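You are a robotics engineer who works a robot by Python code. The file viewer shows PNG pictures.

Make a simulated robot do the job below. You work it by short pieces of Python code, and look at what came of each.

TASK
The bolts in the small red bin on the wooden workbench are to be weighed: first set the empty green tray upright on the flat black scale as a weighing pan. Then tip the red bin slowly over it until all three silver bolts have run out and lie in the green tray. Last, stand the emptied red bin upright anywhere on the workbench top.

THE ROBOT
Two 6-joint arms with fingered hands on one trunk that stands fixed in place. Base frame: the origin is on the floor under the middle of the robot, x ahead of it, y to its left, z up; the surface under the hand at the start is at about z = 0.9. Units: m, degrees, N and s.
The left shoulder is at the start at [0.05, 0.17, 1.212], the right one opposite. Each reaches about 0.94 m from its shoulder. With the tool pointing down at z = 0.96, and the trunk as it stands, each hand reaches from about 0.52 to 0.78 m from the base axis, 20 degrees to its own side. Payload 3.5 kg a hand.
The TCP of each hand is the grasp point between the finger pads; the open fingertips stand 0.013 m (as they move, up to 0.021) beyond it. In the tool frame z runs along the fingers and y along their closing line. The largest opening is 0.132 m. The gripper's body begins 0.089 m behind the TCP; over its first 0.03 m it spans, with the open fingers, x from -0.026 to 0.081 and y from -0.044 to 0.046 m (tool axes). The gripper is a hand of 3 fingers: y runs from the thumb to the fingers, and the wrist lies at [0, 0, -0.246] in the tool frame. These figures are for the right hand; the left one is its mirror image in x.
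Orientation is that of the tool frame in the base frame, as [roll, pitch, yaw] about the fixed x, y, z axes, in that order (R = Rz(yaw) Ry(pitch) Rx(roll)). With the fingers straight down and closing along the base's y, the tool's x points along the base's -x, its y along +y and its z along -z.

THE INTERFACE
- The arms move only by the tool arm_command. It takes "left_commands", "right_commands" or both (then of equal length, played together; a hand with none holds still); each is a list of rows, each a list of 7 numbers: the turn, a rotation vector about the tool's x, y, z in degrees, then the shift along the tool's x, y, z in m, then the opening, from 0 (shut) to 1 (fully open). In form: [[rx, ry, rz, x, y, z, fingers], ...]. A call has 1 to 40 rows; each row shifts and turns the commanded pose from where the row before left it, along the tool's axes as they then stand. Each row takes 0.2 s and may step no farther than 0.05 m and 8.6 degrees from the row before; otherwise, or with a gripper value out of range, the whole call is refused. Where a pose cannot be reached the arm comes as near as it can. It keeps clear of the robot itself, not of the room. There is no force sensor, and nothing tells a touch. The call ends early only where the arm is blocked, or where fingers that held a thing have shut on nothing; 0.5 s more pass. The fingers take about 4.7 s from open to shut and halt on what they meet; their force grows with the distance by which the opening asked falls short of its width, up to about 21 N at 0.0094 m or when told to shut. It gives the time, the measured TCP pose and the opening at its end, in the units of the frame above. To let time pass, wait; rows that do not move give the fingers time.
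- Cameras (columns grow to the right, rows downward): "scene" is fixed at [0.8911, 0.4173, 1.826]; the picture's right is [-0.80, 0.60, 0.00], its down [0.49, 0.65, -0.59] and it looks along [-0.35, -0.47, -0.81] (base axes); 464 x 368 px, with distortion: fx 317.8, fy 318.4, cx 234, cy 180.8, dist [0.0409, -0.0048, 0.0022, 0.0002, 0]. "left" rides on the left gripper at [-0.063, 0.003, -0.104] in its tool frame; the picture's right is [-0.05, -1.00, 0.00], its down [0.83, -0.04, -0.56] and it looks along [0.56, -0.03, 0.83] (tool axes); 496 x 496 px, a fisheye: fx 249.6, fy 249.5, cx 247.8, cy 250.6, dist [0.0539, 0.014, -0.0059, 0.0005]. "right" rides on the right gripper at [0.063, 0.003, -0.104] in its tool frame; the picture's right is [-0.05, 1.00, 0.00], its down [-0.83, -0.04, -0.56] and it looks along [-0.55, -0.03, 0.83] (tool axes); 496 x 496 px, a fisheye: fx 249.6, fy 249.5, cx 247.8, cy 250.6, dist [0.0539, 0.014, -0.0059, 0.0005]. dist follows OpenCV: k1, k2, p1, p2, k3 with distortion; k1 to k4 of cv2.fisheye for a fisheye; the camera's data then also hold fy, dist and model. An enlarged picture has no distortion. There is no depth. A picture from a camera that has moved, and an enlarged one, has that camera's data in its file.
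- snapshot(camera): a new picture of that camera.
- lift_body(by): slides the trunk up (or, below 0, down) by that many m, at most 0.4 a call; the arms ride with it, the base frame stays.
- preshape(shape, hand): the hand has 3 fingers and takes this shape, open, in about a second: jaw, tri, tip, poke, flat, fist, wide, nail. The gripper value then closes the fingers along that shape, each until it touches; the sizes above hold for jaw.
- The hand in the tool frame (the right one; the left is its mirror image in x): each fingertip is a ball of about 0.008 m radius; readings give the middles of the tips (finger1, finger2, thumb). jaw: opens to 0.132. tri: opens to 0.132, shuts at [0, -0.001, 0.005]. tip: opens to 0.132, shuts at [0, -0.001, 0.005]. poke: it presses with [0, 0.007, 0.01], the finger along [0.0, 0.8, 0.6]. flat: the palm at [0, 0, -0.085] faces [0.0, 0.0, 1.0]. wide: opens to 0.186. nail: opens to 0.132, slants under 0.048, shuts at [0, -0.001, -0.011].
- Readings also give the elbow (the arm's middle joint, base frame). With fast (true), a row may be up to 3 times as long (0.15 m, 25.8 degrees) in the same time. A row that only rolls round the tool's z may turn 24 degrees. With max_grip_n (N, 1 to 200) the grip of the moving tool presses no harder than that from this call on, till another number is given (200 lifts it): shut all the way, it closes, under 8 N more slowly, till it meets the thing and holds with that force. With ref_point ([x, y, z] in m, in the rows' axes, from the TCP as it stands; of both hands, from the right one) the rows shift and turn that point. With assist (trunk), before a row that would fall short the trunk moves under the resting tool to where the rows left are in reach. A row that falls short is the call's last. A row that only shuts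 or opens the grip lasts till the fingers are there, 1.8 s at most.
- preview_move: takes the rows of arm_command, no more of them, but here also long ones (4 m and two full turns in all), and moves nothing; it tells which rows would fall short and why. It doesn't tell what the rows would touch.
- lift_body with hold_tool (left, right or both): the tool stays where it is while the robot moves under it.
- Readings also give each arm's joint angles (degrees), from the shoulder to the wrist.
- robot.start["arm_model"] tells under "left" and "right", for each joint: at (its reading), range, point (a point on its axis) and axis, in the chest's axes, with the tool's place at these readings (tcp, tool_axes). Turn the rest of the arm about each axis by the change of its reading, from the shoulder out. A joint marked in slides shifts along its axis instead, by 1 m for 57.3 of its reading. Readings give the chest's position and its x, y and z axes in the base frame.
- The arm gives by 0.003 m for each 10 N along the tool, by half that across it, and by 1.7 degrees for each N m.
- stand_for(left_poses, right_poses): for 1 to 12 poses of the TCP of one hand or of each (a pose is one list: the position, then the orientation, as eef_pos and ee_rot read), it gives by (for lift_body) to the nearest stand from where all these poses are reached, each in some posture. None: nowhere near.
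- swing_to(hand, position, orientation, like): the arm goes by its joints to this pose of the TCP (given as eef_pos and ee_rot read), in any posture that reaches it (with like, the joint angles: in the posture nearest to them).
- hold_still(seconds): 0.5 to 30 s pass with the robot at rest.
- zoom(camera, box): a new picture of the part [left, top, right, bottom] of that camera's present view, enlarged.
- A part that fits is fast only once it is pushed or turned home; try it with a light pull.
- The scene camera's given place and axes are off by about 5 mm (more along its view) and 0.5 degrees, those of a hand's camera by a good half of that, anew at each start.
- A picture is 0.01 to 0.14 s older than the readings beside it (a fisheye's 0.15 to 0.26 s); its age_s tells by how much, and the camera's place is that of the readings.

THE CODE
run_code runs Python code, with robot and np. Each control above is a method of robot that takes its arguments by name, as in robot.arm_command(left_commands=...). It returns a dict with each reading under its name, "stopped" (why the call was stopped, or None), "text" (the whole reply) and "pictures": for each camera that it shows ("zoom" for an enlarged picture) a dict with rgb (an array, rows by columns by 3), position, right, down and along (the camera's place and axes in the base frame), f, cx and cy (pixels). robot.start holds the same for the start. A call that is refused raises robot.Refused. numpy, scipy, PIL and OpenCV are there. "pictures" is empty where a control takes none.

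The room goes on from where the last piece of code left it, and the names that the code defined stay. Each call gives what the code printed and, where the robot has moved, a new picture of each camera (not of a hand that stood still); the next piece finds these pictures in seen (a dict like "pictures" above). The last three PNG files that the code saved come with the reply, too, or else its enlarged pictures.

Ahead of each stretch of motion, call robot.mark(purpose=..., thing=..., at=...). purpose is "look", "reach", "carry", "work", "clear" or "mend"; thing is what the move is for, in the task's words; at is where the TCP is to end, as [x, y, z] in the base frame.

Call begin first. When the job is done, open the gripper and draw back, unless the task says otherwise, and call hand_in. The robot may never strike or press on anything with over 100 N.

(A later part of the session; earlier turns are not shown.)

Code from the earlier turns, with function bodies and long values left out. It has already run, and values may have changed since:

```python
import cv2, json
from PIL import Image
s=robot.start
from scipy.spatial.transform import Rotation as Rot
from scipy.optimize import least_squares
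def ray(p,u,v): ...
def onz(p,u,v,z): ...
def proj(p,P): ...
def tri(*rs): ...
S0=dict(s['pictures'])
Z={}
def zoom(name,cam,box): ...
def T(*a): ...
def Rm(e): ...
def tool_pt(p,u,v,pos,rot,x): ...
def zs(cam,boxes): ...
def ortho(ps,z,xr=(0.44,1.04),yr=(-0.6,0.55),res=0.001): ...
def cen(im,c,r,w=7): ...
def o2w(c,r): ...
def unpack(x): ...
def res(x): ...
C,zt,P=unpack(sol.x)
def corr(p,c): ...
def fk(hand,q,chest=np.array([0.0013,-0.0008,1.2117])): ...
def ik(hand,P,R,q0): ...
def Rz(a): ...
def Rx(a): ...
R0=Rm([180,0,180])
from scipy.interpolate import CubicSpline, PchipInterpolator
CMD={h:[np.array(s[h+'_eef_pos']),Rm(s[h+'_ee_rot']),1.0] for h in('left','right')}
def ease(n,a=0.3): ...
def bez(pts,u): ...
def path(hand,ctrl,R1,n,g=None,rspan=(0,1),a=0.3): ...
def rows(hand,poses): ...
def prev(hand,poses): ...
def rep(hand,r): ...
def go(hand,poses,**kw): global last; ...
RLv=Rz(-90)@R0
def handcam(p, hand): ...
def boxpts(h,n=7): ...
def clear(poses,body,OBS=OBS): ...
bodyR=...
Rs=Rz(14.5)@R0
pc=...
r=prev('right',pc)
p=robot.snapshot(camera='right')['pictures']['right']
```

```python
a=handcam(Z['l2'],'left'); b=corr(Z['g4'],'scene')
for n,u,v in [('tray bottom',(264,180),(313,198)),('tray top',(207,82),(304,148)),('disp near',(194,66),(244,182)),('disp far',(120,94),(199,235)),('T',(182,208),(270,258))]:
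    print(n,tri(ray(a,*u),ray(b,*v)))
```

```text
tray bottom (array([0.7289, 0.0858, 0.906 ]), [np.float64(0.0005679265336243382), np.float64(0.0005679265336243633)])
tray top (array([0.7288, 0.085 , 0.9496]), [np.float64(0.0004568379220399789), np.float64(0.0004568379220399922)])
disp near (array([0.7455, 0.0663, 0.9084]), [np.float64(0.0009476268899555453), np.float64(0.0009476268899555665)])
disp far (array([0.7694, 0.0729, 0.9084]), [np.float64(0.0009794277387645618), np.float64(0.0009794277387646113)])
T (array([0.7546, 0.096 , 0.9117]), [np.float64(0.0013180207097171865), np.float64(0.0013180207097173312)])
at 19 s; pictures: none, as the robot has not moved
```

```python
robot.mark(purpose='clear',thing='empty green tray',at=[0.52,-0.31,1.16])
P,R,_=CMD['right']
go('right',[(P,R,1.0)])
assert last['right_gripper_width']>0.125
pp=path('right',[(0.664,0.018,1.05),(0.60,0.02,1.16),(0.49,-0.05,1.17),(0.52,-0.31,1.16)],Rs,17)
print(clear(pp,bodyR[343:])); r=prev('right',pp)
assert 'every row is in reach' in r['text']
go('right',pp)
zoom('g5','scene',[160,190,260,290])
zoom('l5','left',[180,55,320,225]);
```

```text
stopped None t 20.6
{'eef_pos': [0.6644, 0.0187, 0.9478], 'ee_rot': [179.9, 0.0, -165.4], 'gripper_width': 0.1318, 'fingertips': [[0.0125, 0.0738, 0.0055], [-0.0118, 0.0737, 0.0064], [0.0002, -0.0753, 0.004]], 'joint angles': [-17.0, 88.5, 0.0, 12.7, 0.1, -88.5, -87.6]} [0.0008, 0.0005, 1.2103]
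err [0.0002 0.0005 0.0003] [0.0968 0.0251 0.1   ]
{'column': (0.108, 6), 'arm': (0.052, 8), 'disp': (0.121, 0), 'plate': (0.044, 0)}
n 17 max turn 0.0 max step 0.0418
every row is in reach
right fingertips at the last pose, as now bent (base frame): [[0.49, -0.241, 1.154], [0.513, -0.235, 1.154], [0.539, -0.382, 1.156]]
stopped None t 24.5
{'eef_pos': [0.5206, -0.3109, 1.1619], 'ee_rot': [179.8, 0.0, -165.4], 'gripper_width': 0.1319, 'fingertips': [[0.0125, 0.0738, 0.0055], [-0.0118, 0.0737, 0.0064], [0.0002, -0.0753, 0.004]], 'joint angles': [16.7, 111.8, 0.0, 6.2, 0.2, -111.9, -121.2]} [0.0006, 0.0, 1.2103]
err [ 0.0006 -0.0009  0.0019] [0.1936 0.0502 0.1   ]
g5 (374, 464, 3) {'position': array([0.8911, 0.4173, 1.826 ]), 'right': array([-0.7984,  0.6021,  0.    ]), 'down': array([ 0.4864,  0.645 , -0.5895]), 'along': array([-0.3549, -0.4706, -0.8078]), 'f': 1198.0, 'cx': 322.1, 'cy': -34.4, 'age_s': 0.093}
l5 (496, 496, 3) {'position': array([0.64  , 0.1977, 1.235 ]), 'right': array([-0.9986, -0.0533,  0.0043]), 'down': array([-0.0419,  0.8301,  0.556 ]), 'along': array([-0.0333,  0.555 , -0.8312]), 'f': 569.4, 'cx': 241.2, 'cy': 554.3, 'age_s': 0.197}
at 24 s; pictures: scene, right, g5.png, l5.png
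```

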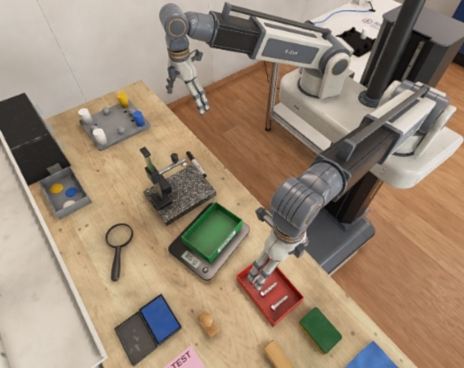

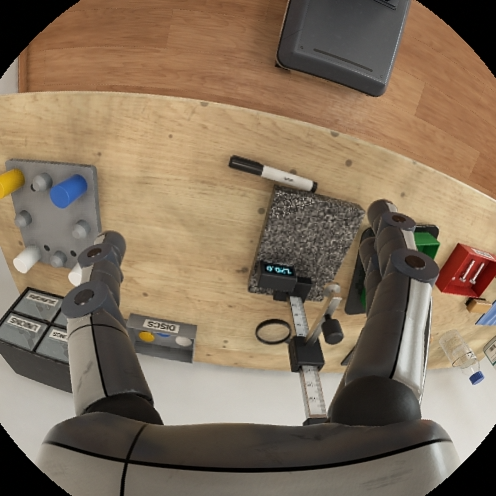

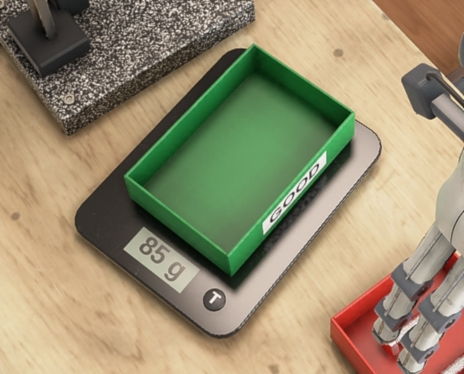

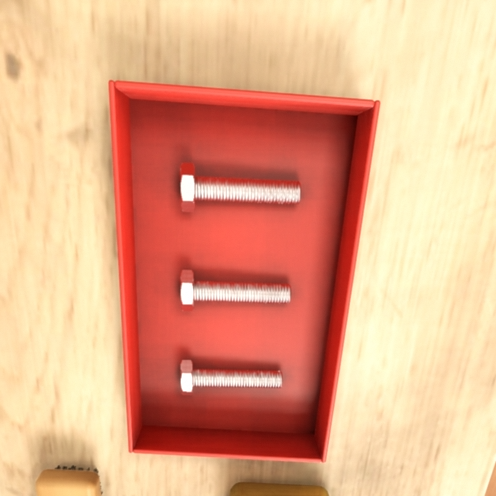

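```python
a=handcam(Z['l5'],'left')
cs=np.array([onz(a,u,v,0.939) for u,v in[(109,80),(381,101),(326,462),(129,452)]]); print('red',cs,cs.mean(0))
posL=np.array(last['left_eef_pos']); RL=Rm(last['left_ee_rot']); print(posL,last['left_ee_rot'],'cam in tool',RL.T@(a['position']-posL))
pl=robot.snapshot(camera='left')['pictures']['left']
print('tips pred',proj(handcam(pl,'left'),posL+np.array(last['left_fingertips'])@RL.T)*3+1,'seen ~ (301,628) (329,742) (1147,720)')
b=corr(Z['g5'],'scene'); gs=np.array([onz(b,u,v,0.956) for u,v in[(124,175),(253,44),(355,111),(228,254)]]); print('green',gs,gs.mean(0))
AL=40
TC=np.array([0.666,0.0185])
Rtb=Rx(AL)@RLv; tcpB=np.array([0,-0.083,-0.0125])
def pour_pose(th,d,z,yaw,lat=0):
    Rb=Rz(yaw)@Rx(-th); dirv=Rz(14.5)@[0,1,0]; lv=Rz(14.5)@[1,0,0]
    lip=np.r_[TC,0]+d*dirv+lat*lv+[0,0,z]
    return lip+Rb@tcpB,Rb@Rtb,0.0
KT=np.array([[0,.115,1.025,4,.004],[15,.088,1.018,6,.002],[30,.05,1.010,9,0],[45,.028,1.001,12,0],[60,.015,0.991,14,0],[90,.004,0.966,14.5,0],[110,0,0.951,14.5,0],[125,-.003,0.948,14.5,0],[135,-.005,0.95,14.5,0]])
KI=PchipInterpolator(KT[:,0],KT[:,1:])
binT=(boxpts(([-.055,-.16,-.04],[.055,0,0]))-tcpB)@Rtb
bodyL=np.r_[boxpts(([-.028,-.075,-.138],[.028,.075,.013])),boxpts(([-.048,-.048,-.29],[.048,.048,-.138])),boxpts(([-.085,-.02,-.135],[0,.02,-.089]))]
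q=last['left_joint angles']
for th in KT[:,0]:
    ps=pour_pose(th,*KI(th)); q=ik('left',ps[0],ps[1],q)
    print(th,ps[0],np.round(q,1),{k:v[0] for k,v in clear([ps],np.r_[bodyL,binT]).items()},'min z hand',(ps[0]+bodyL@ps[1].T)[:,2].min().round(3),'bin',(ps[0]+binT@ps[1].T)[:,2].min().round(3))
```

```text
red [[0.6899 0.1692 0.939 ]
 [0.5801 0.1696 0.939 ]
 [0.5803 0.3288 0.939 ]
 [0.6903 0.3288 0.939 ]] [0.6351 0.2491 0.939 ]
[0.636  0.2599 1.1326] [-179.7, 0.1, 90.3] cam in tool [-0.0624 -0.0001 -0.1006]
tips pred [[ 293.9063  636.7305]
 [ 327.9531  754.5734]
 [1140.5732  739.5662]] seen ~ (301,628) (329,742) (1147,720)
green [[ 0.7575 -0.0165  0.956 ]
 [ 0.6038 -0.0548  0.956 ]
 [ 0.5747  0.0498  0.956 ]
 [ 0.7294  0.0885  0.956 ]] [0.6664 0.0168 0.956 ]
0.0 [0.6469 0.048  1.0125] [ -24.7   89.     0.    14.3  -36.2 -107.2   23.3] {'column': 0.005, 'arm': 0.06, 'disp': 0.106, 'plate': 0.09} min z hand 0.985 bin 0.985
15.0 [0.6546 0.0212 1.0274] [ -22.3   93.2    0.    14.1  -22.6 -104.6   24.7] {'column': 0.053, 'arm': 0.056, 'disp': 0.121, 'plate': 0.097} min z hand 1.004 bin 0.979
30.0 [ 0.6657 -0.0103  1.0407] [ -19.6   96.1    0.    14.    -8.9 -100.8   27.3] {'column': 0.048, 'arm': 0.058, 'disp': 0.111, 'plate': 0.108} min z hand 1.023 bin 0.975
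45.0 [ 0.673  -0.0204  1.0509] [-15.3  97.4   0.   13.    4.5 -95.1  27.8] {'column': 0.067, 'arm': 0.064, 'disp': 0.127, 'plate': 0.108} min z hand 1.035 bin 0.973
60.0 [ 0.6749 -0.0177  1.0566] [ -9.9  97.    0.   11.4  18.2 -88.7  24.8] {'column': 0.084, 'arm': 0.077, 'disp': 0.143, 'plate': 0.099} min z hand 1.035 bin 0.971
90.0 [0.6681 0.0103 1.049 ] [  2.4  89.4   0.    8.7  49.4 -80.4   7.5] {'column': 0.147, 'arm': 0.133, 'disp': 0.16, 'plate': 0.082} min z hand 1.019 bin 0.966
110.0 [0.6618 0.0346 1.0333] [  9.2  80.3   0.    8.5  71.  -81.8  -7.3] {'column': 0.146, 'arm': 0.152, 'disp': 0.158, 'plate': 0.08} min z hand 1.003 bin 0.951
125.0 [0.6574 0.0518 1.0232] [ 12.4  73.2   0.    9.4  85.8 -86.6 -16.5] {'column': 0.148, 'arm': 0.152, 'disp': 0.16, 'plate': 0.085} min z hand 0.987 bin 0.948
135.0 [0.6548 0.0619 1.0175] [ 13.5  68.8   0.   10.3  95.  -90.8 -21.2] {'column': 0.151, 'arm': 0.152, 'disp': 0.162, 'plate': 0.09} min z hand 0.944 bin 0.95
at 24 s; pictures: none, as the robot has not moved
```

```python
GP=np.array([0.6375,0.2468,0.9265])
pp=path('left',[(0.637,0.24,1.04),(0.6375,0.241,0.966)],Rtb,11,rspan=(0,.92)); r=prev('left',pp)
assert 'every row is in reach' in r['text']
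robot.mark(purpose='reach',thing='small red bin',at=list(GP))
go('left',pp)
p=robot.snapshot(camera='left')['pictures']['left']; L2=p
Image.fromarray(p['rgb']).resize((1488,1488),Image.BICUBIC).save('l2.png')
zoom('s6','scene',[205,225,315,335]);
```

```text
n 11 max turn 5.41 max step 0.0209
every row is in reach
left fingertips at the last pose, as now bent (base frame): [[0.712, 0.235, 0.954], [0.712, 0.253, 0.969], [0.563, 0.244, 0.962]]
stopped None t 27.2
{'eef_pos': [0.639, 0.2409, 0.9654], 'ee_rot': [-180.0, -40.0, 90.1], 'gripper_width': 0.1319, 'fingertips': [[-0.0117, 0.0742, 0.0049], [0.0127, 0.0739, 0.0052], [0.0012, -0.0749, 0.0044]], 'joint angles': [-8.4, 84.5, 0.0, 10.1, -39.4, -91.1, 10.1]} [0.0017, 0.0, 1.2117]
err [ 0.0015 -0.0001 -0.0006] [-0.   0.   0.1]
s6 (374, 464, 3) {'position': array([0.8911, 0.4173, 1.826 ]), 'right': array([-0.7984,  0.6021,  0.    ]), 'down': array([ 0.4864,  0.645 , -0.5895]), 'along': array([-0.3549, -0.4706, -0.8078]), 'f': 1098.1, 'cx': 142.5, 'cy': -151.6, 'age_s': 0.034}
at 27 s; pictures: scene, left, l2.png, s6.png
```

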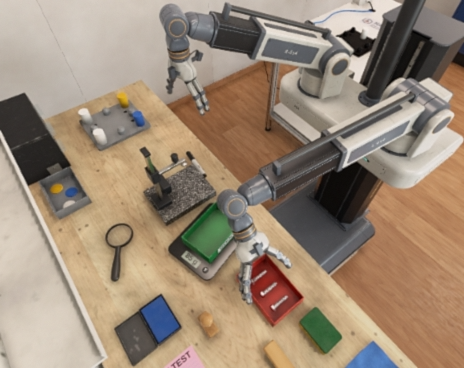

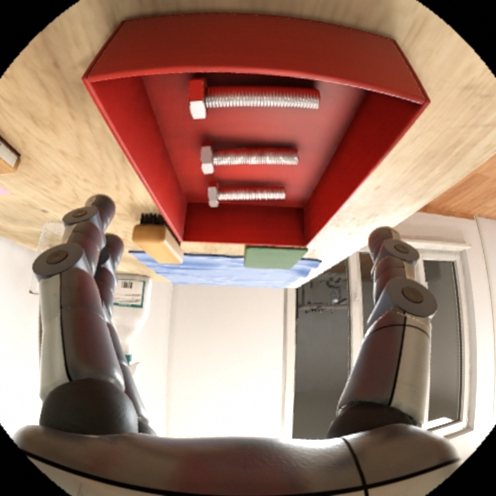

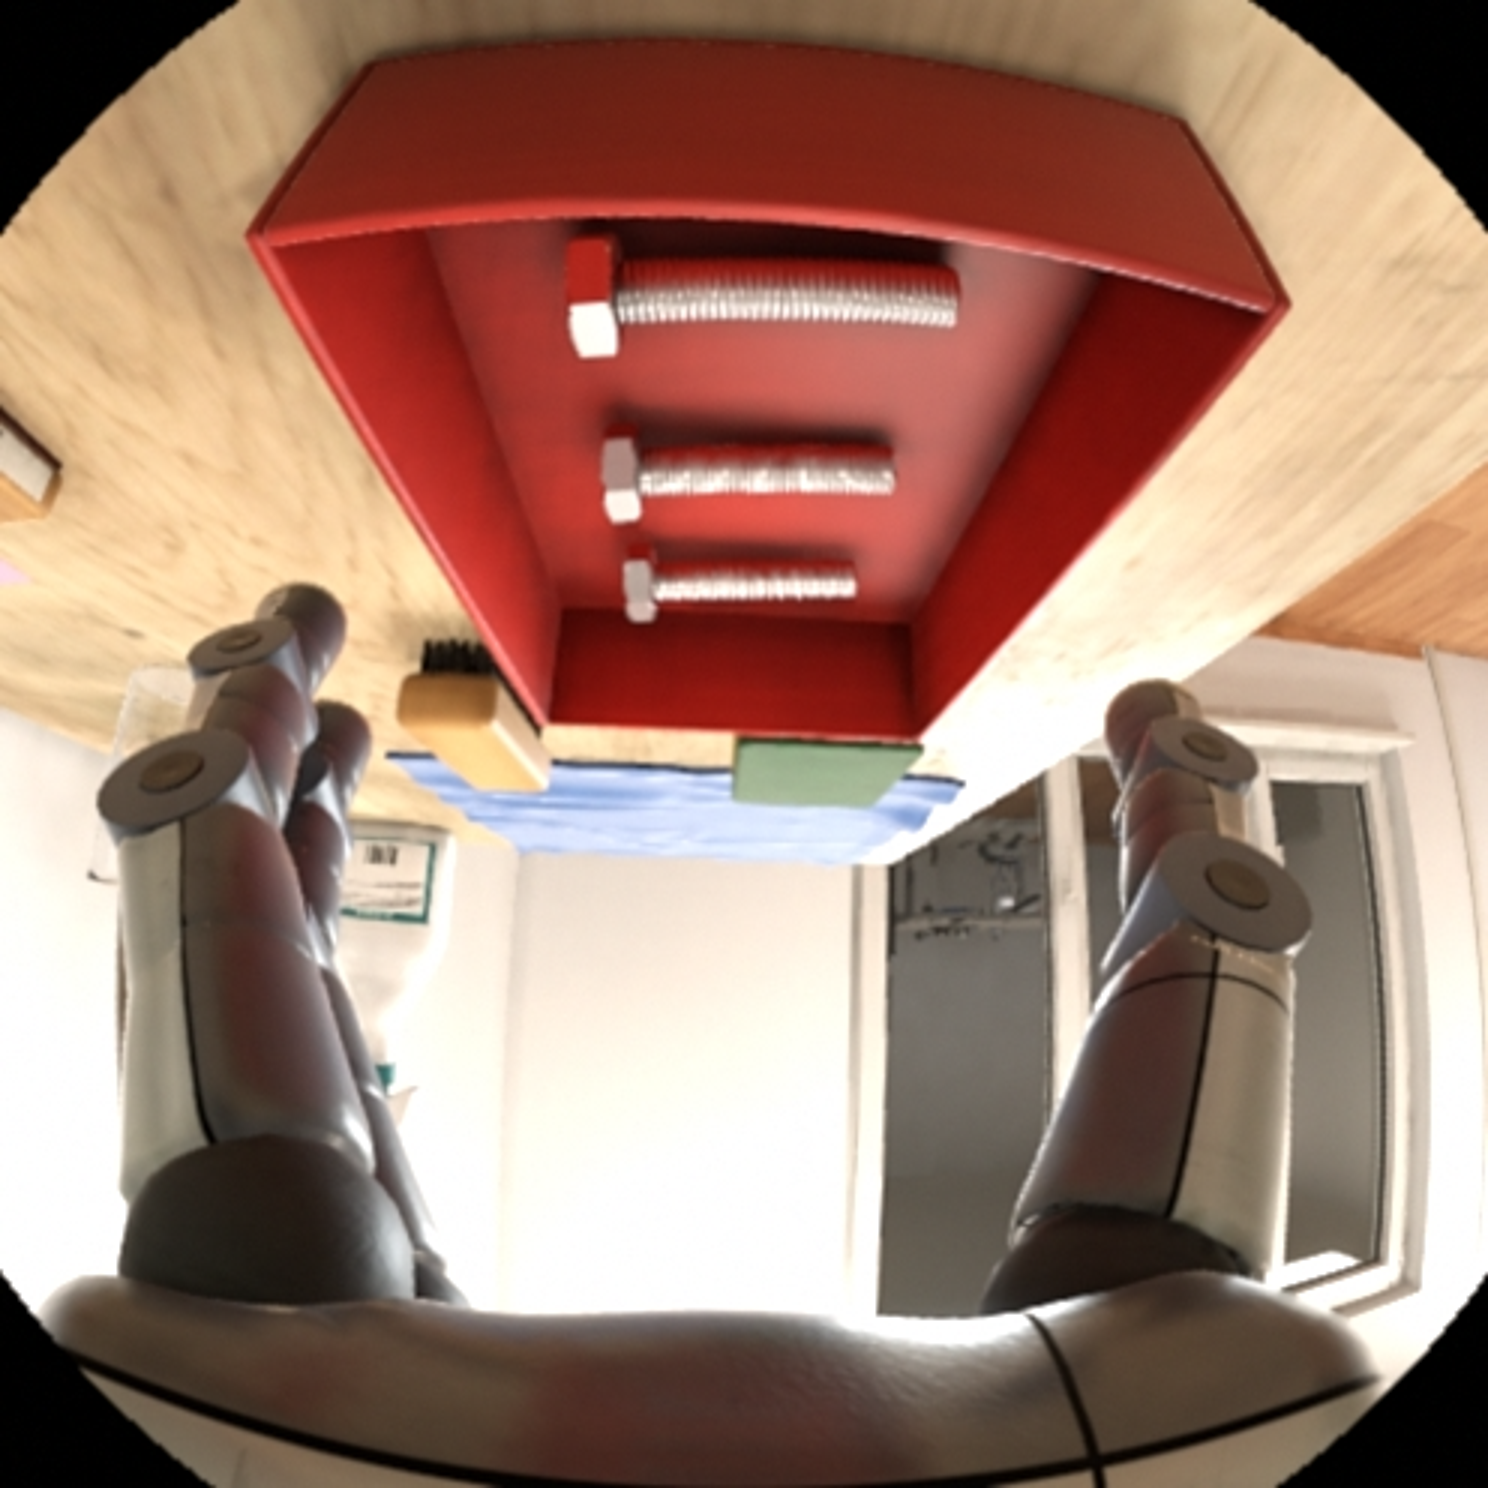

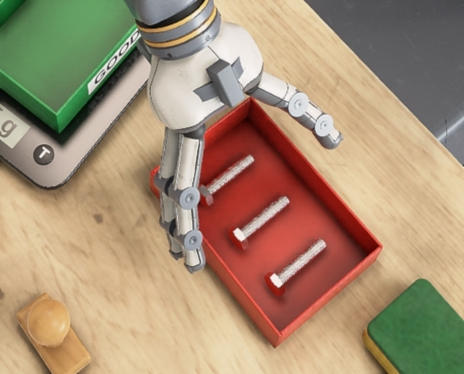

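```python
A0=R0.T@np.stack([S0['left'][a] for a in('right','down','along')],1); U,_,Vt=np.linalg.svd(A0); A0=U@Vt
def toolcam(x):
    A=Rot.from_rotvec(x[3:]).as_matrix()@A0; q=dict(S0['left']); q.update(position=np.array([-.063,.003,-.104])+x[:3],right=A[:,0],down=A[:,1],along=A[:,2]); return q
tp=np.array(s['left_fingertips']); tuv=(np.array([(301,628),(329,742),(1147,720)])-1)/3
xr=R0.T@C['left'][1]
o=least_squares(lambda x:np.r_[(proj(toolcam(x),tp)-tuv).ravel()/1.0,x[:3]/.003,(x[3:]-xr)/np.radians(.25)],np.zeros(6)); LC=toolcam(o.x); print(o.x[:3],np.degrees(o.x[3:]),o.fun[:6])
def fitbin(pts,uv,scale=3):
    uv=(np.array(uv,float)-(scale-1)/2)/scale; pts=np.array(pts,float)
    def f(x):
        Rt=Rot.from_rotvec(x[3:]).as_matrix()@Rx(AL)@RLv
        return (proj(LC,(pts-x[:3])@Rt)-uv).ravel()
    o=least_squares(f,np.r_[tcpB,0,0,0]); print('TCP in bin frame',o.x[:3],'rot',np.degrees(o.x[3:]),'res',np.abs(o.fun).max()); return o.x
rim=[(.055,-.16,0),(-.055,-.16,0),(-.055,0,0),(.055,0,0)]
fitbin(rim+[(.055,-.16,-.04),(-.055,-.16,-.04)],[(245,237),(1294,305),(921,744),(541,727),(370,60),(1187,121)]);
```

```text
[ 0.003  -0.0016  0.002 ] [ 0.2224 -0.0664  0.166 ] [-0.6376 -1.5743  1.1239  0.2603 -0.4446  1.4634]
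TCP in bin frame [ 0.0022 -0.0901  0.0251] rot [-0.1935 -0.1085  0.3256] res 0.7212299865598908
at 27 s; pictures: none, as the robot has not moved
```

```python
GP=np.array([0.637,0.248,0.9275])
robot.mark(purpose='reach',thing='small red bin',at=list(GP))
go('left',path('left',[GP],Rtb,6))
P,R,_=CMD['left']
go('left',[(P,R,0.0)],max_grip_n=18)
p=robot.snapshot(camera='left')['pictures']['left']; L3=p
Image.fromarray(p['rgb']).resize((1488,1488),Image.BICUBIC).save('l3.png')
zoom('s7','scene',[205,225,315,335]);
```

```text
stopped None t 28.7
{'eef_pos': [0.6372, 0.2477, 0.9266], 'ee_rot': [-180.0, -40.0, 90.1], 'gripper_width': 0.1319, 'fingertips': [[-0.0117, 0.0742, 0.0049], [0.0127, 0.0739, 0.0052], [0.0012, -0.0749, 0.0044]], 'joint angles': [-7.8, 80.8, 0.0, 10.3, -39.5, -87.9, 11.9]} [0.0017, 0.0, 1.2117]
err [ 0.0002 -0.0003 -0.0009] [0.  0.  0.1]
stopped None t 30.6
{'eef_pos': [0.6372, 0.2476, 0.9267], 'ee_rot': [179.8, -39.9, 90.2], 'gripper_width': 0.1066, 'fingertips': [[-0.0131, 0.0602, 0.0064], [0.0117, 0.0595, 0.0057], [-0.0001, -0.0611, 0.0046]], 'joint angles': [-7.8, 80.9, 0.0, 10.3, -39.5, -87.8, 12.0]} [0.0017, 0.0, 1.2117]
err [ 0.0002 -0.0004 -0.0008] [-0.0997 -0.1535  0.0716]
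s7 (374, 464, 3) {'position': array([0.8911, 0.4173, 1.826 ]), 'right': array([-0.7984,  0.6021,  0.    ]), 'down': array([ 0.4864,  0.645 , -0.5895]), 'along': array([-0.3549, -0.4706, -0.8078]), 'f': 1098.1, 'cx': 142.5, 'cy': -151.6, 'age_s': 0.091}
at 31 s; pictures: scene, left, l3.png, s7.png
```

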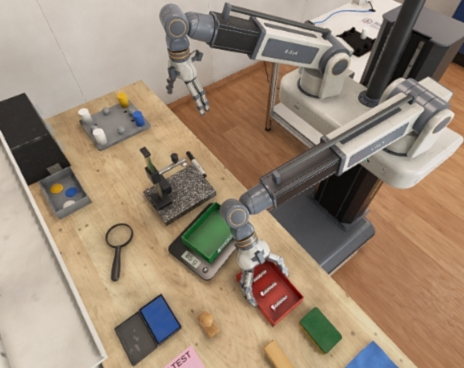

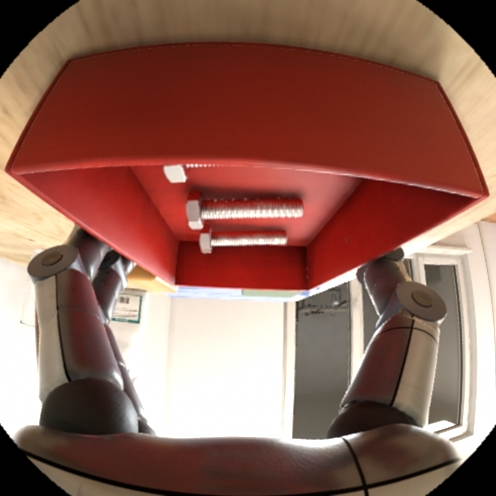

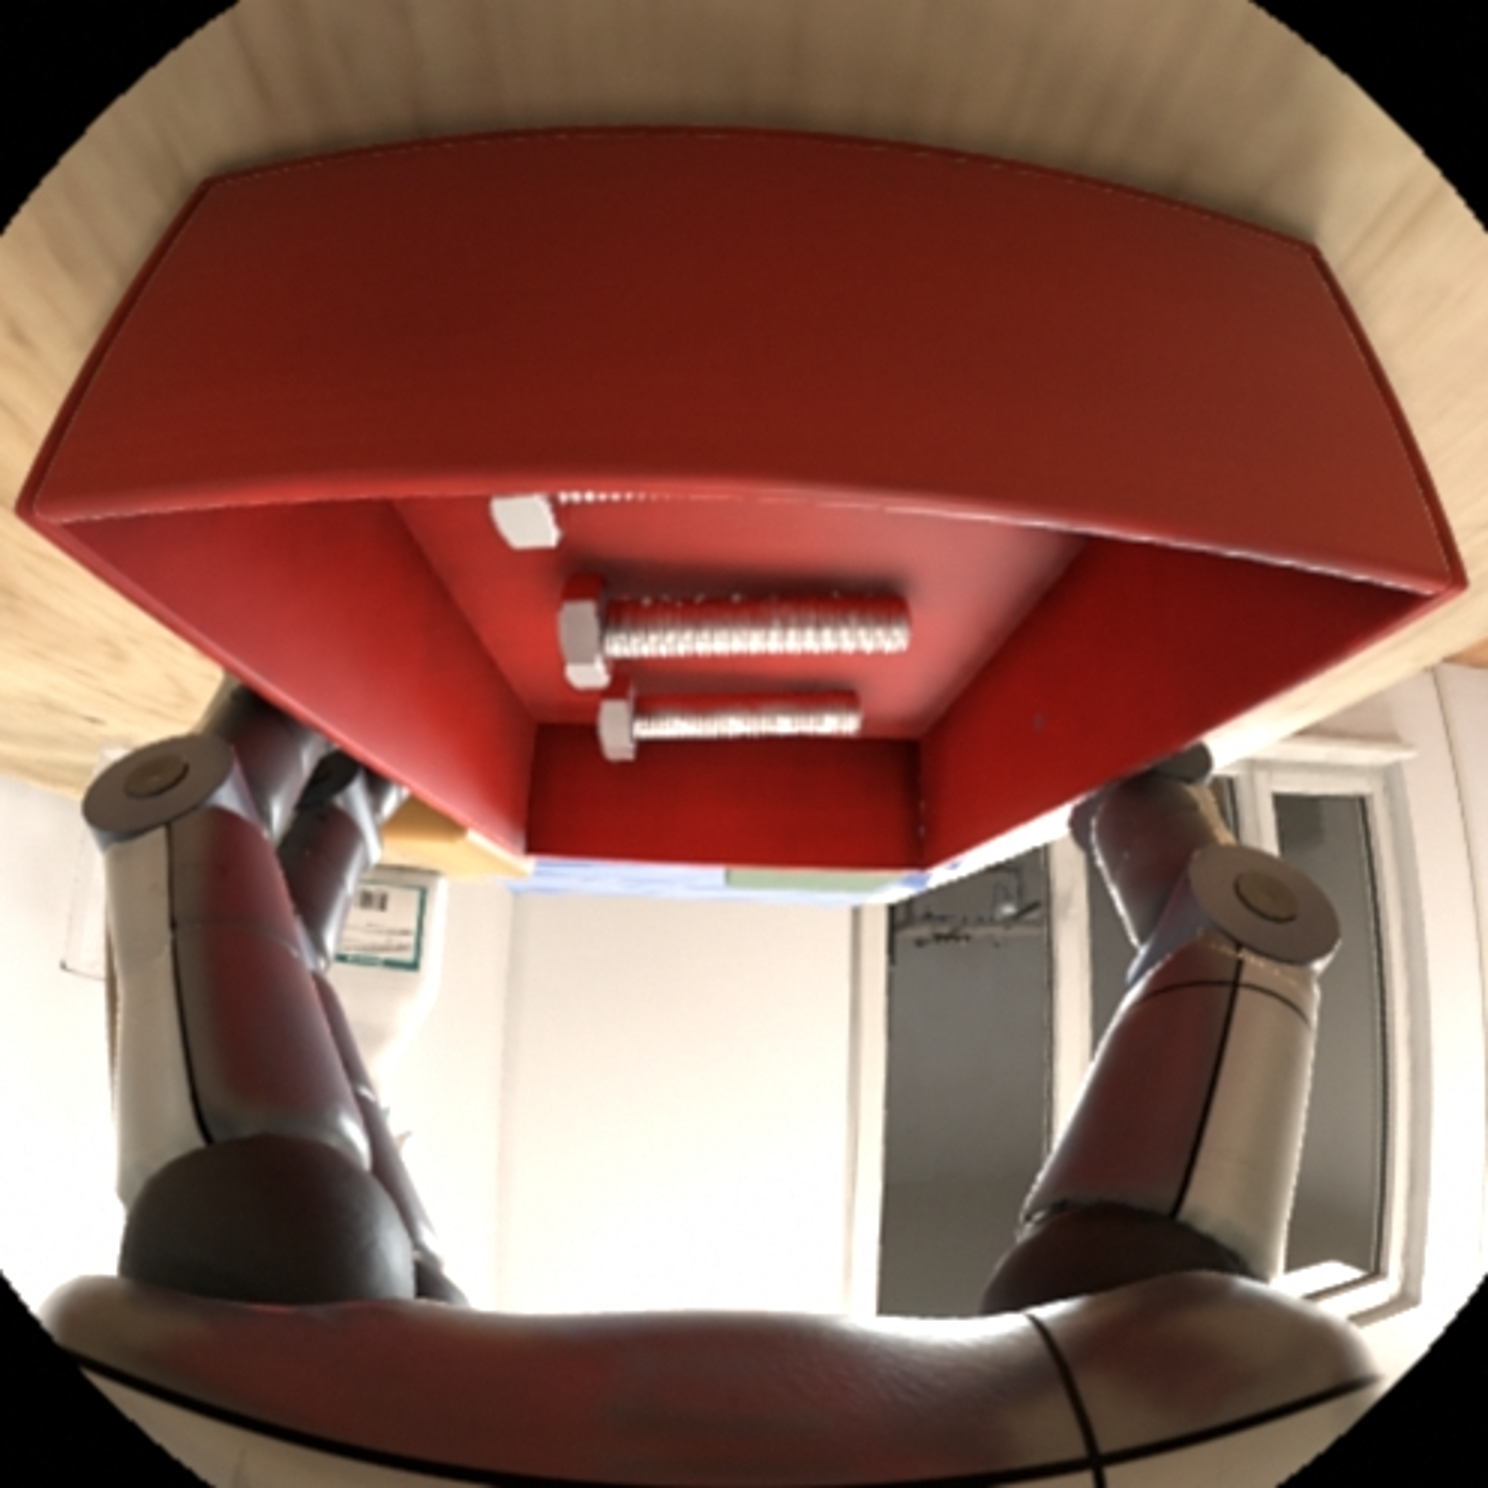

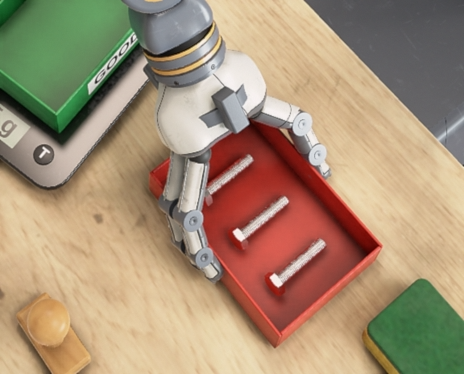

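```python
pts6=rim+[(.055,-.16,-.04),(-.055,-.16,-.04)]
fitbin(pts6,[(15,514),(1470,584),(929,872),(520,854),(205,179),(1317,246)])
TC=np.array([0.666,0.018])
KT=np.array([[0,.150,1.025,2,.005],[15,.100,1.018,5,.001],[30,.052,1.010,9,0],[45,.028,1.001,12,0],[60,.015,0.991,14,0],[90,.004,0.967,14.5,0],[110,0,0.952,14.5,0],[125,-.003,0.949,14.5,0],[135,-.005,0.951,14.5,0]])
KI=PchipInterpolator(KT[:,0],KT[:,1:])
def trayclear(poses,body):
    Rt=Rz(14.5); walls=[([-.08,-.055,.917],[.08,-.052,.957]),([-.08,.052,.917],[.08,.055,.957]),([-.08,-.055,.917],[-.077,.055,.957]),([.077,-.055,.917],[.08,.055,.957]),([-.08,-.055,.917],[.08,.055,.92])]
    ps=[(Rt.T@(p-np.r_[TC,0]),Rt.T@r,g) for p,r,g in poses]
    return clear(ps,body,dict(enumerate(walls)))
binT=(boxpts(([-.055,-.16,-.04],[.055,0,0]),15)-tcpB)@Rtb
p0=pour_pose(0,*KI(0)); print(p0[0])
pc=path('left',[GP+[0,0,.075],(0.64,0.19,1.0125),p0[0]],p0[1],12,rspan=(.2,1))
allp=[pour_pose(t,*KI(t)) for t in np.arange(0,136,3)]
B=np.r_[bodyL,binT]
print(clear(pc,B),trayclear(pc,B)); print(clear(allp,B),trayclear(allp,B))
r=prev('left',pc); assert 'every row is in reach' in r['text']
assert min(v[0] for v in trayclear(pc,B).values())>0.015 and min(v[0] for v in clear(pc,B).values())>0.025
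robot.mark(purpose='carry',thing='small red bin',at=[float(v) for v in p0[0]])
go('left',pc)
p=robot.snapshot(camera='left')['pictures']['left']; L4=p
Image.fromarray(p['rgb']).resize((1488,1488),Image.BICUBIC).save('l4.png')
```

```text
TCP in bin frame [ 0.0007 -0.0829 -0.0135] rot [ 0.0325 -0.1458 -0.0334] res 0.8235154563493694
[0.6362 0.0815 1.0125]
{'column': (0.03, 11), 'arm': (0.087, 11), 'disp': (0.133, 11), 'plate': (0.114, 11)} {0: (0.044, 11), 1: (0.025, 6), 2: (0.028, 8), 3: (0.032, 9), 4: (0.056, 0)}
{'column': (0.03, 0), 'arm': (0.06, 10), 'disp': (0.112, 10), 'plate': (0.08, 35)} {0: (0.016, 35), 1: (0.02, 9), 2: (0.022, 40), 3: (0.022, 36), 4: (0.029, 42)}
n 12 max turn 0.29 max step 0.0244
every row is in reach
left fingertips at the last pose, as now bent (base frame): [[0.697, 0.078, 1.0], [0.696, 0.097, 1.015], [0.576, 0.083, 1.008]]
stopped None t 33.5
{'eef_pos': [0.6366, 0.0809, 1.0117], 'ee_rot': [-179.8, -40.1, 91.6], 'gripper_width': 0.104, 'fingertips': [[-0.0115, 0.0591, 0.0063], [0.0114, 0.0588, 0.0057], [-0.0004, -0.062, 0.0044]], 'joint angles': [-22.7, 89.1, 0.0, 12.6, -37.1, -104.7, 19.7]} [0.0018, -0.0002, 1.2117]
err [ 0.0004 -0.0006 -0.0008] [ 0.0951  0.1562 -0.2713]
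at 33 s; pictures: scene, left, l4.png
```

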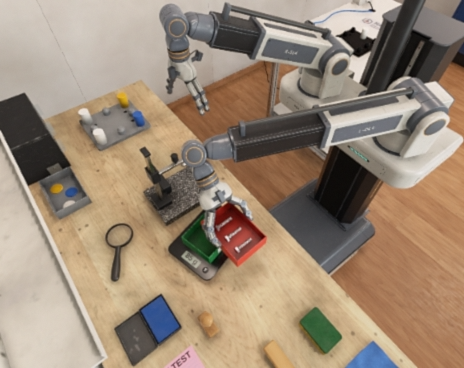

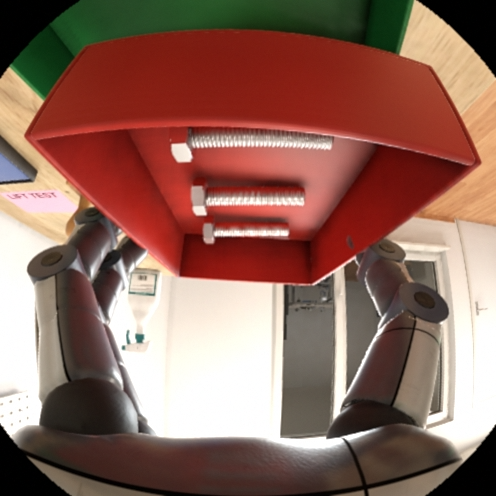

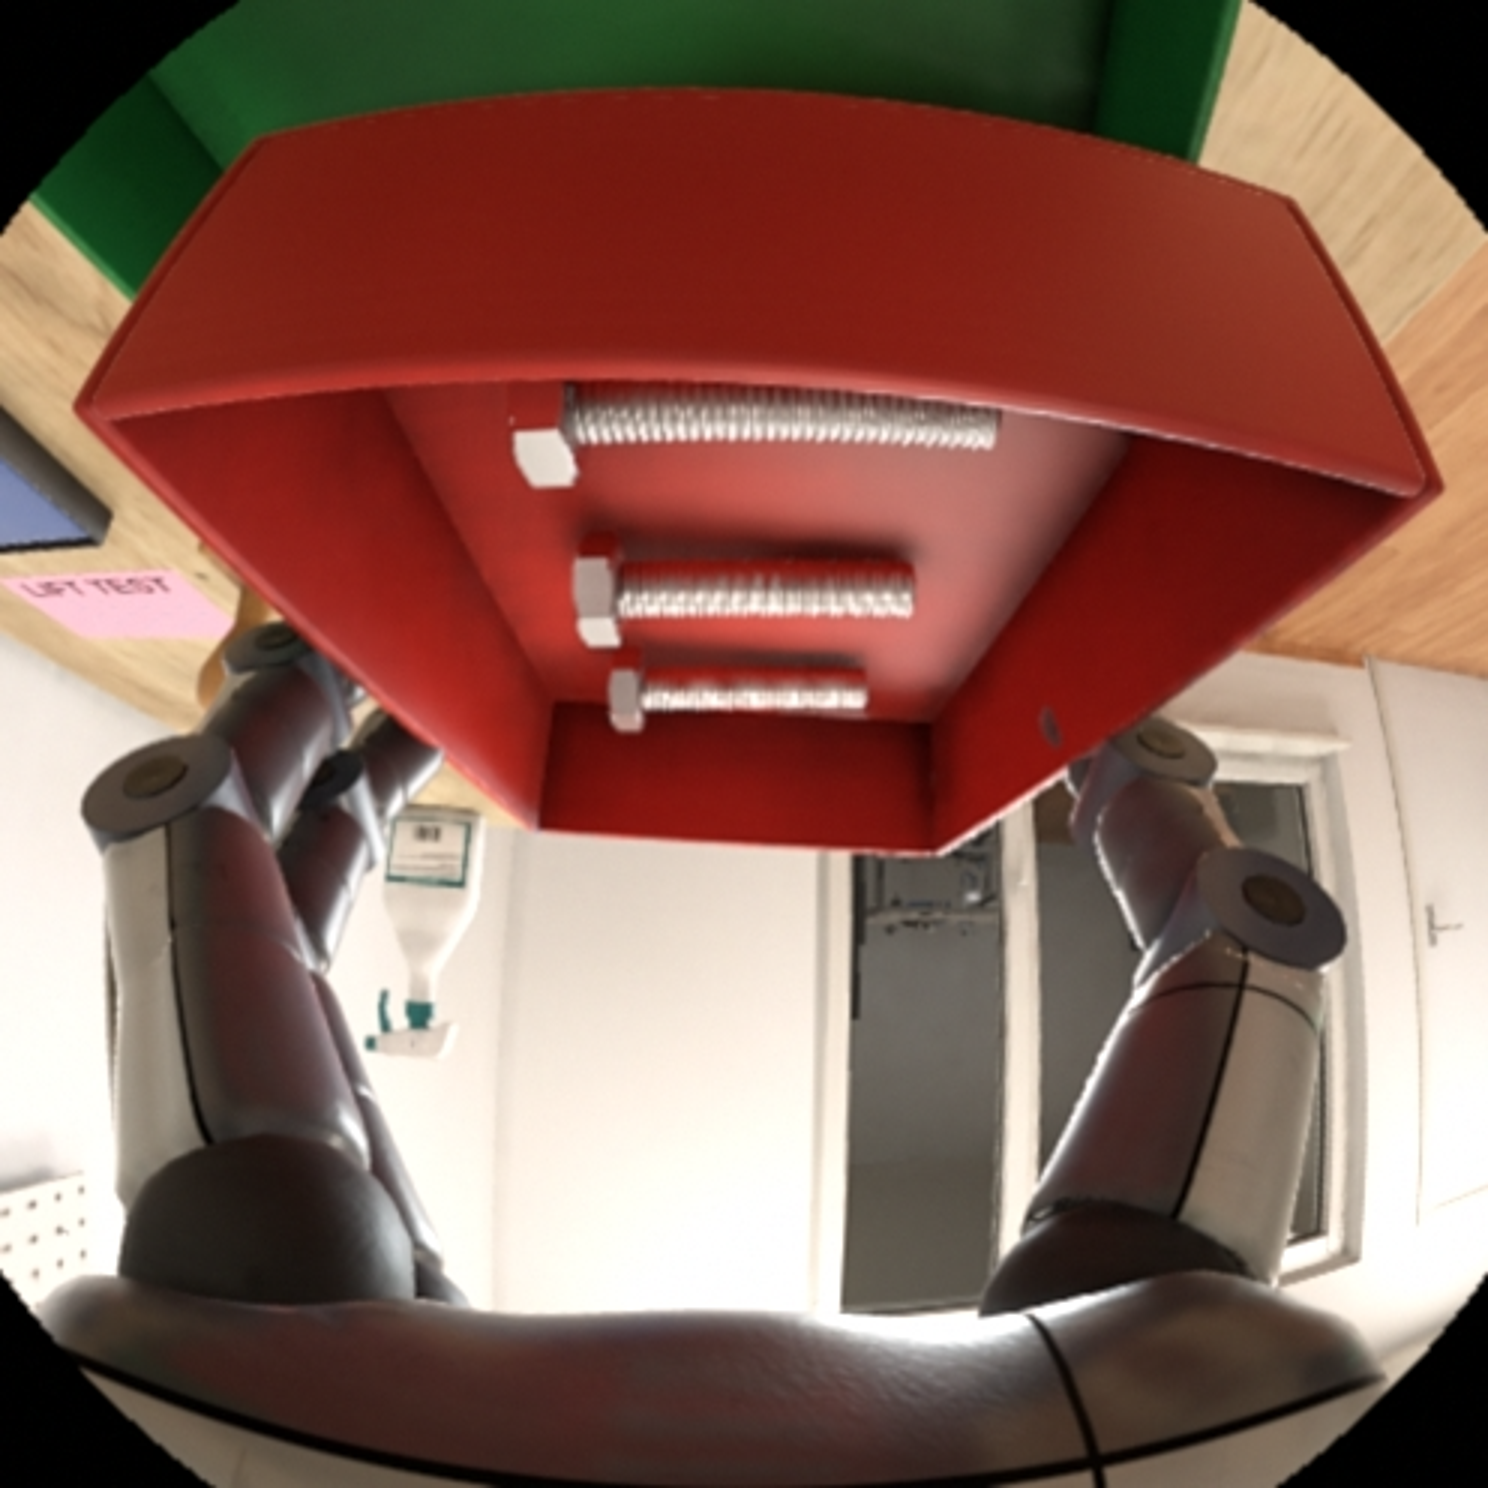

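```python
x4=fitbin(pts6,[(72,408),(1447,490),(942,857),(534,828),(257,138),(1291,197)])
zoom('s8','scene',[175,175,280,280])
zoom('l8','left',[50,180,190,300])
zoom('r8','right',[340,170,496,330]);
```

```text
TCP in bin frame [ 0.0017 -0.0829 -0.0059] rot [-1.2762 -1.9764 -1.5629] res 0.7655721897943977
s8 (374, 464, 3) {'position': array([0.8911, 0.4173, 1.826 ]), 'right': array([-0.7984,  0.6021,  0.    ]), 'down': array([ 0.4864,  0.645 , -0.5895]), 'along': array([-0.3549, -0.4706, -0.8078]), 'f': 1139.3, 'cx': 255.3, 'cy': 20.8, 'age_s': 0.066}
l8 (496, 496, 3) {'position': array([ 0.6432, -0.034 ,  1.0523]), 'right': array([-0.9971, -0.0697, -0.0308]), 'down': array([-0.0491,  0.2791,  0.959 ]), 'along': array([-0.0583,  0.9578, -0.2816]), 'f': 659.1, 'cx': 650.7, 'cy': 283.8, 'age_s': 0.171}
r8 (496, 496, 3) {'position': array([ 0.4588, -0.3237,  1.2645]), 'right': array([-0.1999,  0.9798,  0.0047]), 'down': array([0.8162, 0.1639, 0.5541]), 'along': array([ 0.5422,  0.1145, -0.8324]), 'f': 471.7, 'cx': -181.4, 'cy': 249.5, 'age_s': 0.208}
at 33 s; pictures: s8.png, l8.png, r8.png
```

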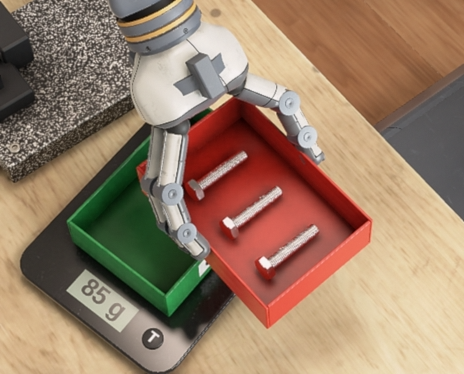

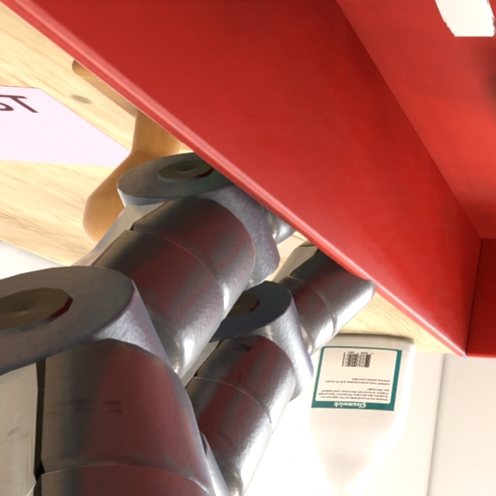

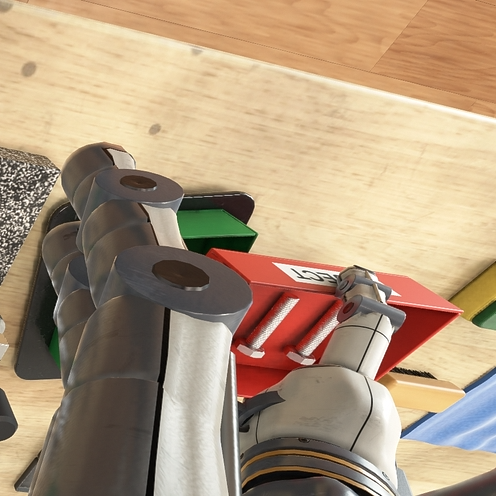

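```python
def tipsB(x,t):
    Rt=Rot.from_rotvec(x[3:]).as_matrix()@Rx(AL)@RLv; return x[:3]+np.array(t)@Rt.T
x3=fitbin(pts6,[(15,514),(1470,584),(929,872),(520,854),(205,179),(1317,246)])
print(tipsB(x3,[[-0.0131, 0.0602, 0.0064], [0.0117, 0.0595, 0.0057], [-0.0001, -0.0611, 0.0046]]))
print(tipsB(x4,last['left_fingertips']))
r=robot.snapshot(camera='left'); print(r['text']); p=r['pictures']['left']
def shift(a,b,box):
    f=lambda p:p['rgb'][box[1]:box[3],box[0]:box[2]].astype(np.float32).mean(2)
    return cv2.phaseCorrelate(f(a),f(b),cv2.createHanningWindow((box[2]-box[0],box[3]-box[1]),cv2.CV_32F))
print(shift(L4,p,(150,100,350,260)))
zoom('l9','left',[320,195,440,315]);
```

```text
TCP in bin frame [ 0.0007 -0.0829 -0.0135] rot [ 0.0325 -0.1458 -0.0334] res 0.8235154563493694
[[ 0.061  -0.0888 -0.0267]
 [ 0.0602 -0.0703 -0.0102]
 [-0.0603 -0.08   -0.0172]]
[[ 0.0611 -0.0895 -0.0159]
 [ 0.0607 -0.072  -0.0011]
 [-0.06   -0.0788 -0.0117]]
taken
((0.013801454241445299, 0.008545061300750945), 0.9821751012802123)
l9 (496, 496, 3) {'position': array([ 0.6432, -0.034 ,  1.0523]), 'right': array([-0.9971, -0.0697, -0.0308]), 'down': array([-0.0491,  0.2791,  0.959 ]), 'along': array([-0.0583,  0.9578, -0.2816]), 'f': 765.7, 'cx': -226.9, 'cy': 230.7, 'age_s': 0.171}
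at 33 s; pictures: l9.png
```

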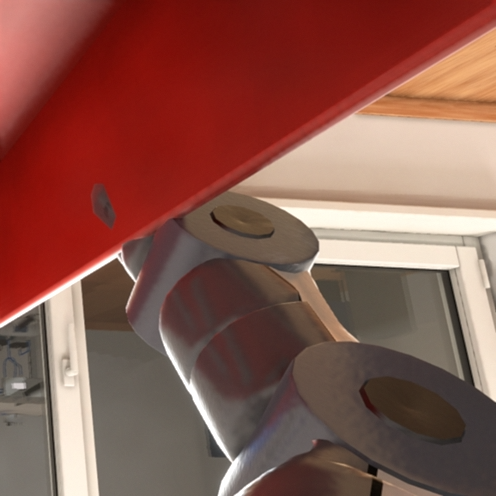

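```python
za=robot.zoom(camera='left',box=[170,150,330,310])['pictures']['zoom']
r=robot.hold_still(seconds=0.5); rep('left',r)
zb=robot.zoom(camera='left',box=[170,150,330,310])['pictures']['zoom']
p=robot.snapshot(camera='left')['pictures']['left']; L5=p
print(shift(L4,p,(150,100,350,260)),shift(za,zb,(30,30,460,460)),za['f'])
print(r['text'])
```

```text
stopped None t 34.0
{'eef_pos': [0.6367, 0.081, 1.0117], 'ee_rot': [-179.7, -39.9, 91.6], 'gripper_width': 0.104, 'fingertips': [[-0.0115, 0.0591, 0.0063], [0.0114, 0.0588, 0.0057], [-0.0004, -0.062, 0.0044]], 'joint angles': [-22.6, 89.1, 0.0, 12.6, -37.1, -104.7, 19.7]} [0.0019, -0.0002, 1.2117]
err [ 0.0005 -0.0005 -0.0008] [-0.1072  0.2267 -0.2074]
((-0.002681098783639868, -0.015799519362062142), 0.9783743506073952) ((-0.04053886725077405, 0.0944660787517364), 0.8688844565010856) 716.7
time: 34.0
left_eef_pos: [0.6367, 0.081, 1.0117]
left_ee_rot: [-179.7, -39.9, 91.6]
left_gripper_width: 0.104
left_shape: jaw
left_fingertips: [[-0.0115, 0.0591, 0.0063], [0.0114, 0.0588, 0.0057], [-0.0004, -0.062, 0.0044]]
left_joint angles: [-22.6, 89.1, 0.0, 12.6, -37.1, -104.7, 19.7]
left_elbow: [0.5473, -0.0391, 1.2038]
right_eef_pos: [0.5208, -0.311, 1.1616]
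right_ee_rot: [179.8, 0.0, -165.4]
right_gripper_width: 0.1319
right_shape: jaw
right_fingertips: [[0.0125, 0.0738, 0.0055], [-0.0118, 0.0737, 0.0064], [0.0002, -0.0753, 0.004]]
right_joint angles: [16.6, 111.8, 0.0, 6.2, 0.1, -111.8, -121.2]
right_elbow: [0.4339, -0.2846, 1.3724]
trunk travel left (down, up): [-0.697, 0.013]
chest position: [0.0019, -0.0002, 1.2117]
chest axes: [[1.0, 0.0, -0.0011], [0.0, 1.0, 0.0004], [0.0011, -0.0004, 1.0]]
at 34 s; pictures: scene, 095_zoom.png, 097_zoom.png
```

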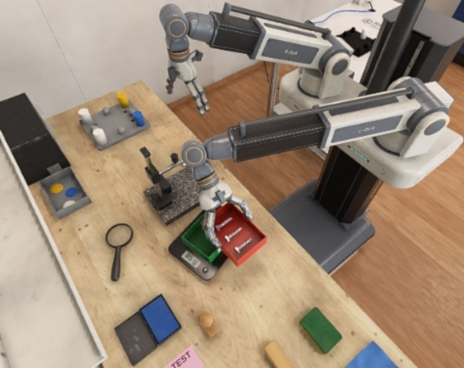

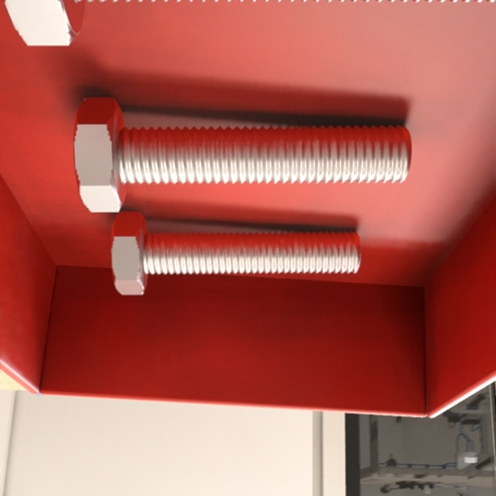

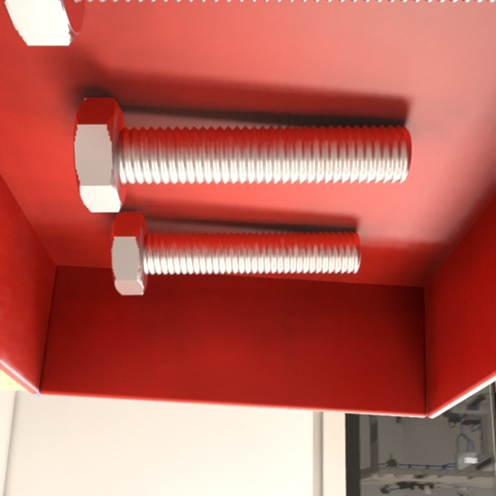

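```python
tcpB=x4[:3].copy(); Rtb=Rot.from_rotvec(x4[3:]).as_matrix()@Rx(AL)@RLv
binT=(boxpts(([-.055,-.16,-.04],[.055,0,0]),15)-tcpB)@Rtb; B=np.r_[bodyL,binT]
def tilt(t0,t1,n,blend=20,a=0.15):
    P,R,_=CMD['left']; p0,r0,_=pour_pose(t0,*KI(t0)); dP=P-p0; dR=Rot.from_matrix(R@r0.T).as_rotvec(); out=[]
    for u in ease(n,a):
        t=t0+(t1-t0)*u; p,r,g=pour_pose(t,*KI(t)); w=max(0,1-abs(t-t0)/blend)
        out.append((p+w*dP,Rot.from_rotvec(w*dR).as_matrix()@r,g))
    return out
pp=tilt(0,60,26); print(clear(pp,B),trayclear(pp,B)); r=prev('left',pp)
assert 'every row is in reach' in r['text'] and min(v[0] for v in trayclear(pp,B).values())>0.012
robot.mark(purpose='work',thing='small red bin: tip the bolts into the green tray',at=[float(v) for v in pour_pose(125,*KI(125))[0]])
go('left',pp)
p=robot.snapshot(camera='left')['pictures']['left']; L6=p
Image.fromarray(p['rgb']).resize((1488,1488),Image.BICUBIC).save('l6.png')
zoom('s9','scene',[160,160,280,290]);
```

```text
{'column': (0.031, 0), 'arm': (0.063, 17), 'disp': (0.112, 12), 'plate': (0.098, 25)} {0: (0.035, 25), 1: (0.02, 10), 2: (0.022, 0), 3: (0.026, 25), 4: (0.051, 25)}
n 26 max turn 2.91 max step 0.0095
every row is in reach
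left fingertips at the last pose, as now bent (base frame): [[0.736, -0.01, 1.061], [0.731, 0.012, 1.052], [0.617, -0.03, 1.052]]
stopped None t 39.4
{'eef_pos': [0.6757, -0.0134, 1.059], 'ee_rot': [177.7, 21.5, 104.0], 'gripper_width': 0.1039, 'fingertips': [[-0.0116, 0.0591, 0.0047], [0.0114, 0.0588, 0.0057], [0.0002, -0.0632, 0.0043]], 'joint angles': [-9.3, 97.4, 0.0, 10.7, 18.6, -86.5, 24.4]} [0.0019, -0.0001, 1.2117]
err [ 0.0005 -0.0012 -0.0009] [-0.2615  0.1282 -0.1219]
s9 (374, 464, 3) {'position': array([0.8911, 0.4173, 1.826 ]), 'right': array([-0.7984,  0.6021,  0.    ]), 'down': array([ 0.4864,  0.645 , -0.5895]), 'along': array([-0.3549, -0.4706, -0.8078]), 'f': 920.6, 'cx': 272.3, 'cy': 60.1, 'age_s': 0.065}
at 39 s; pictures: scene, left, l6.png, s9.png
```

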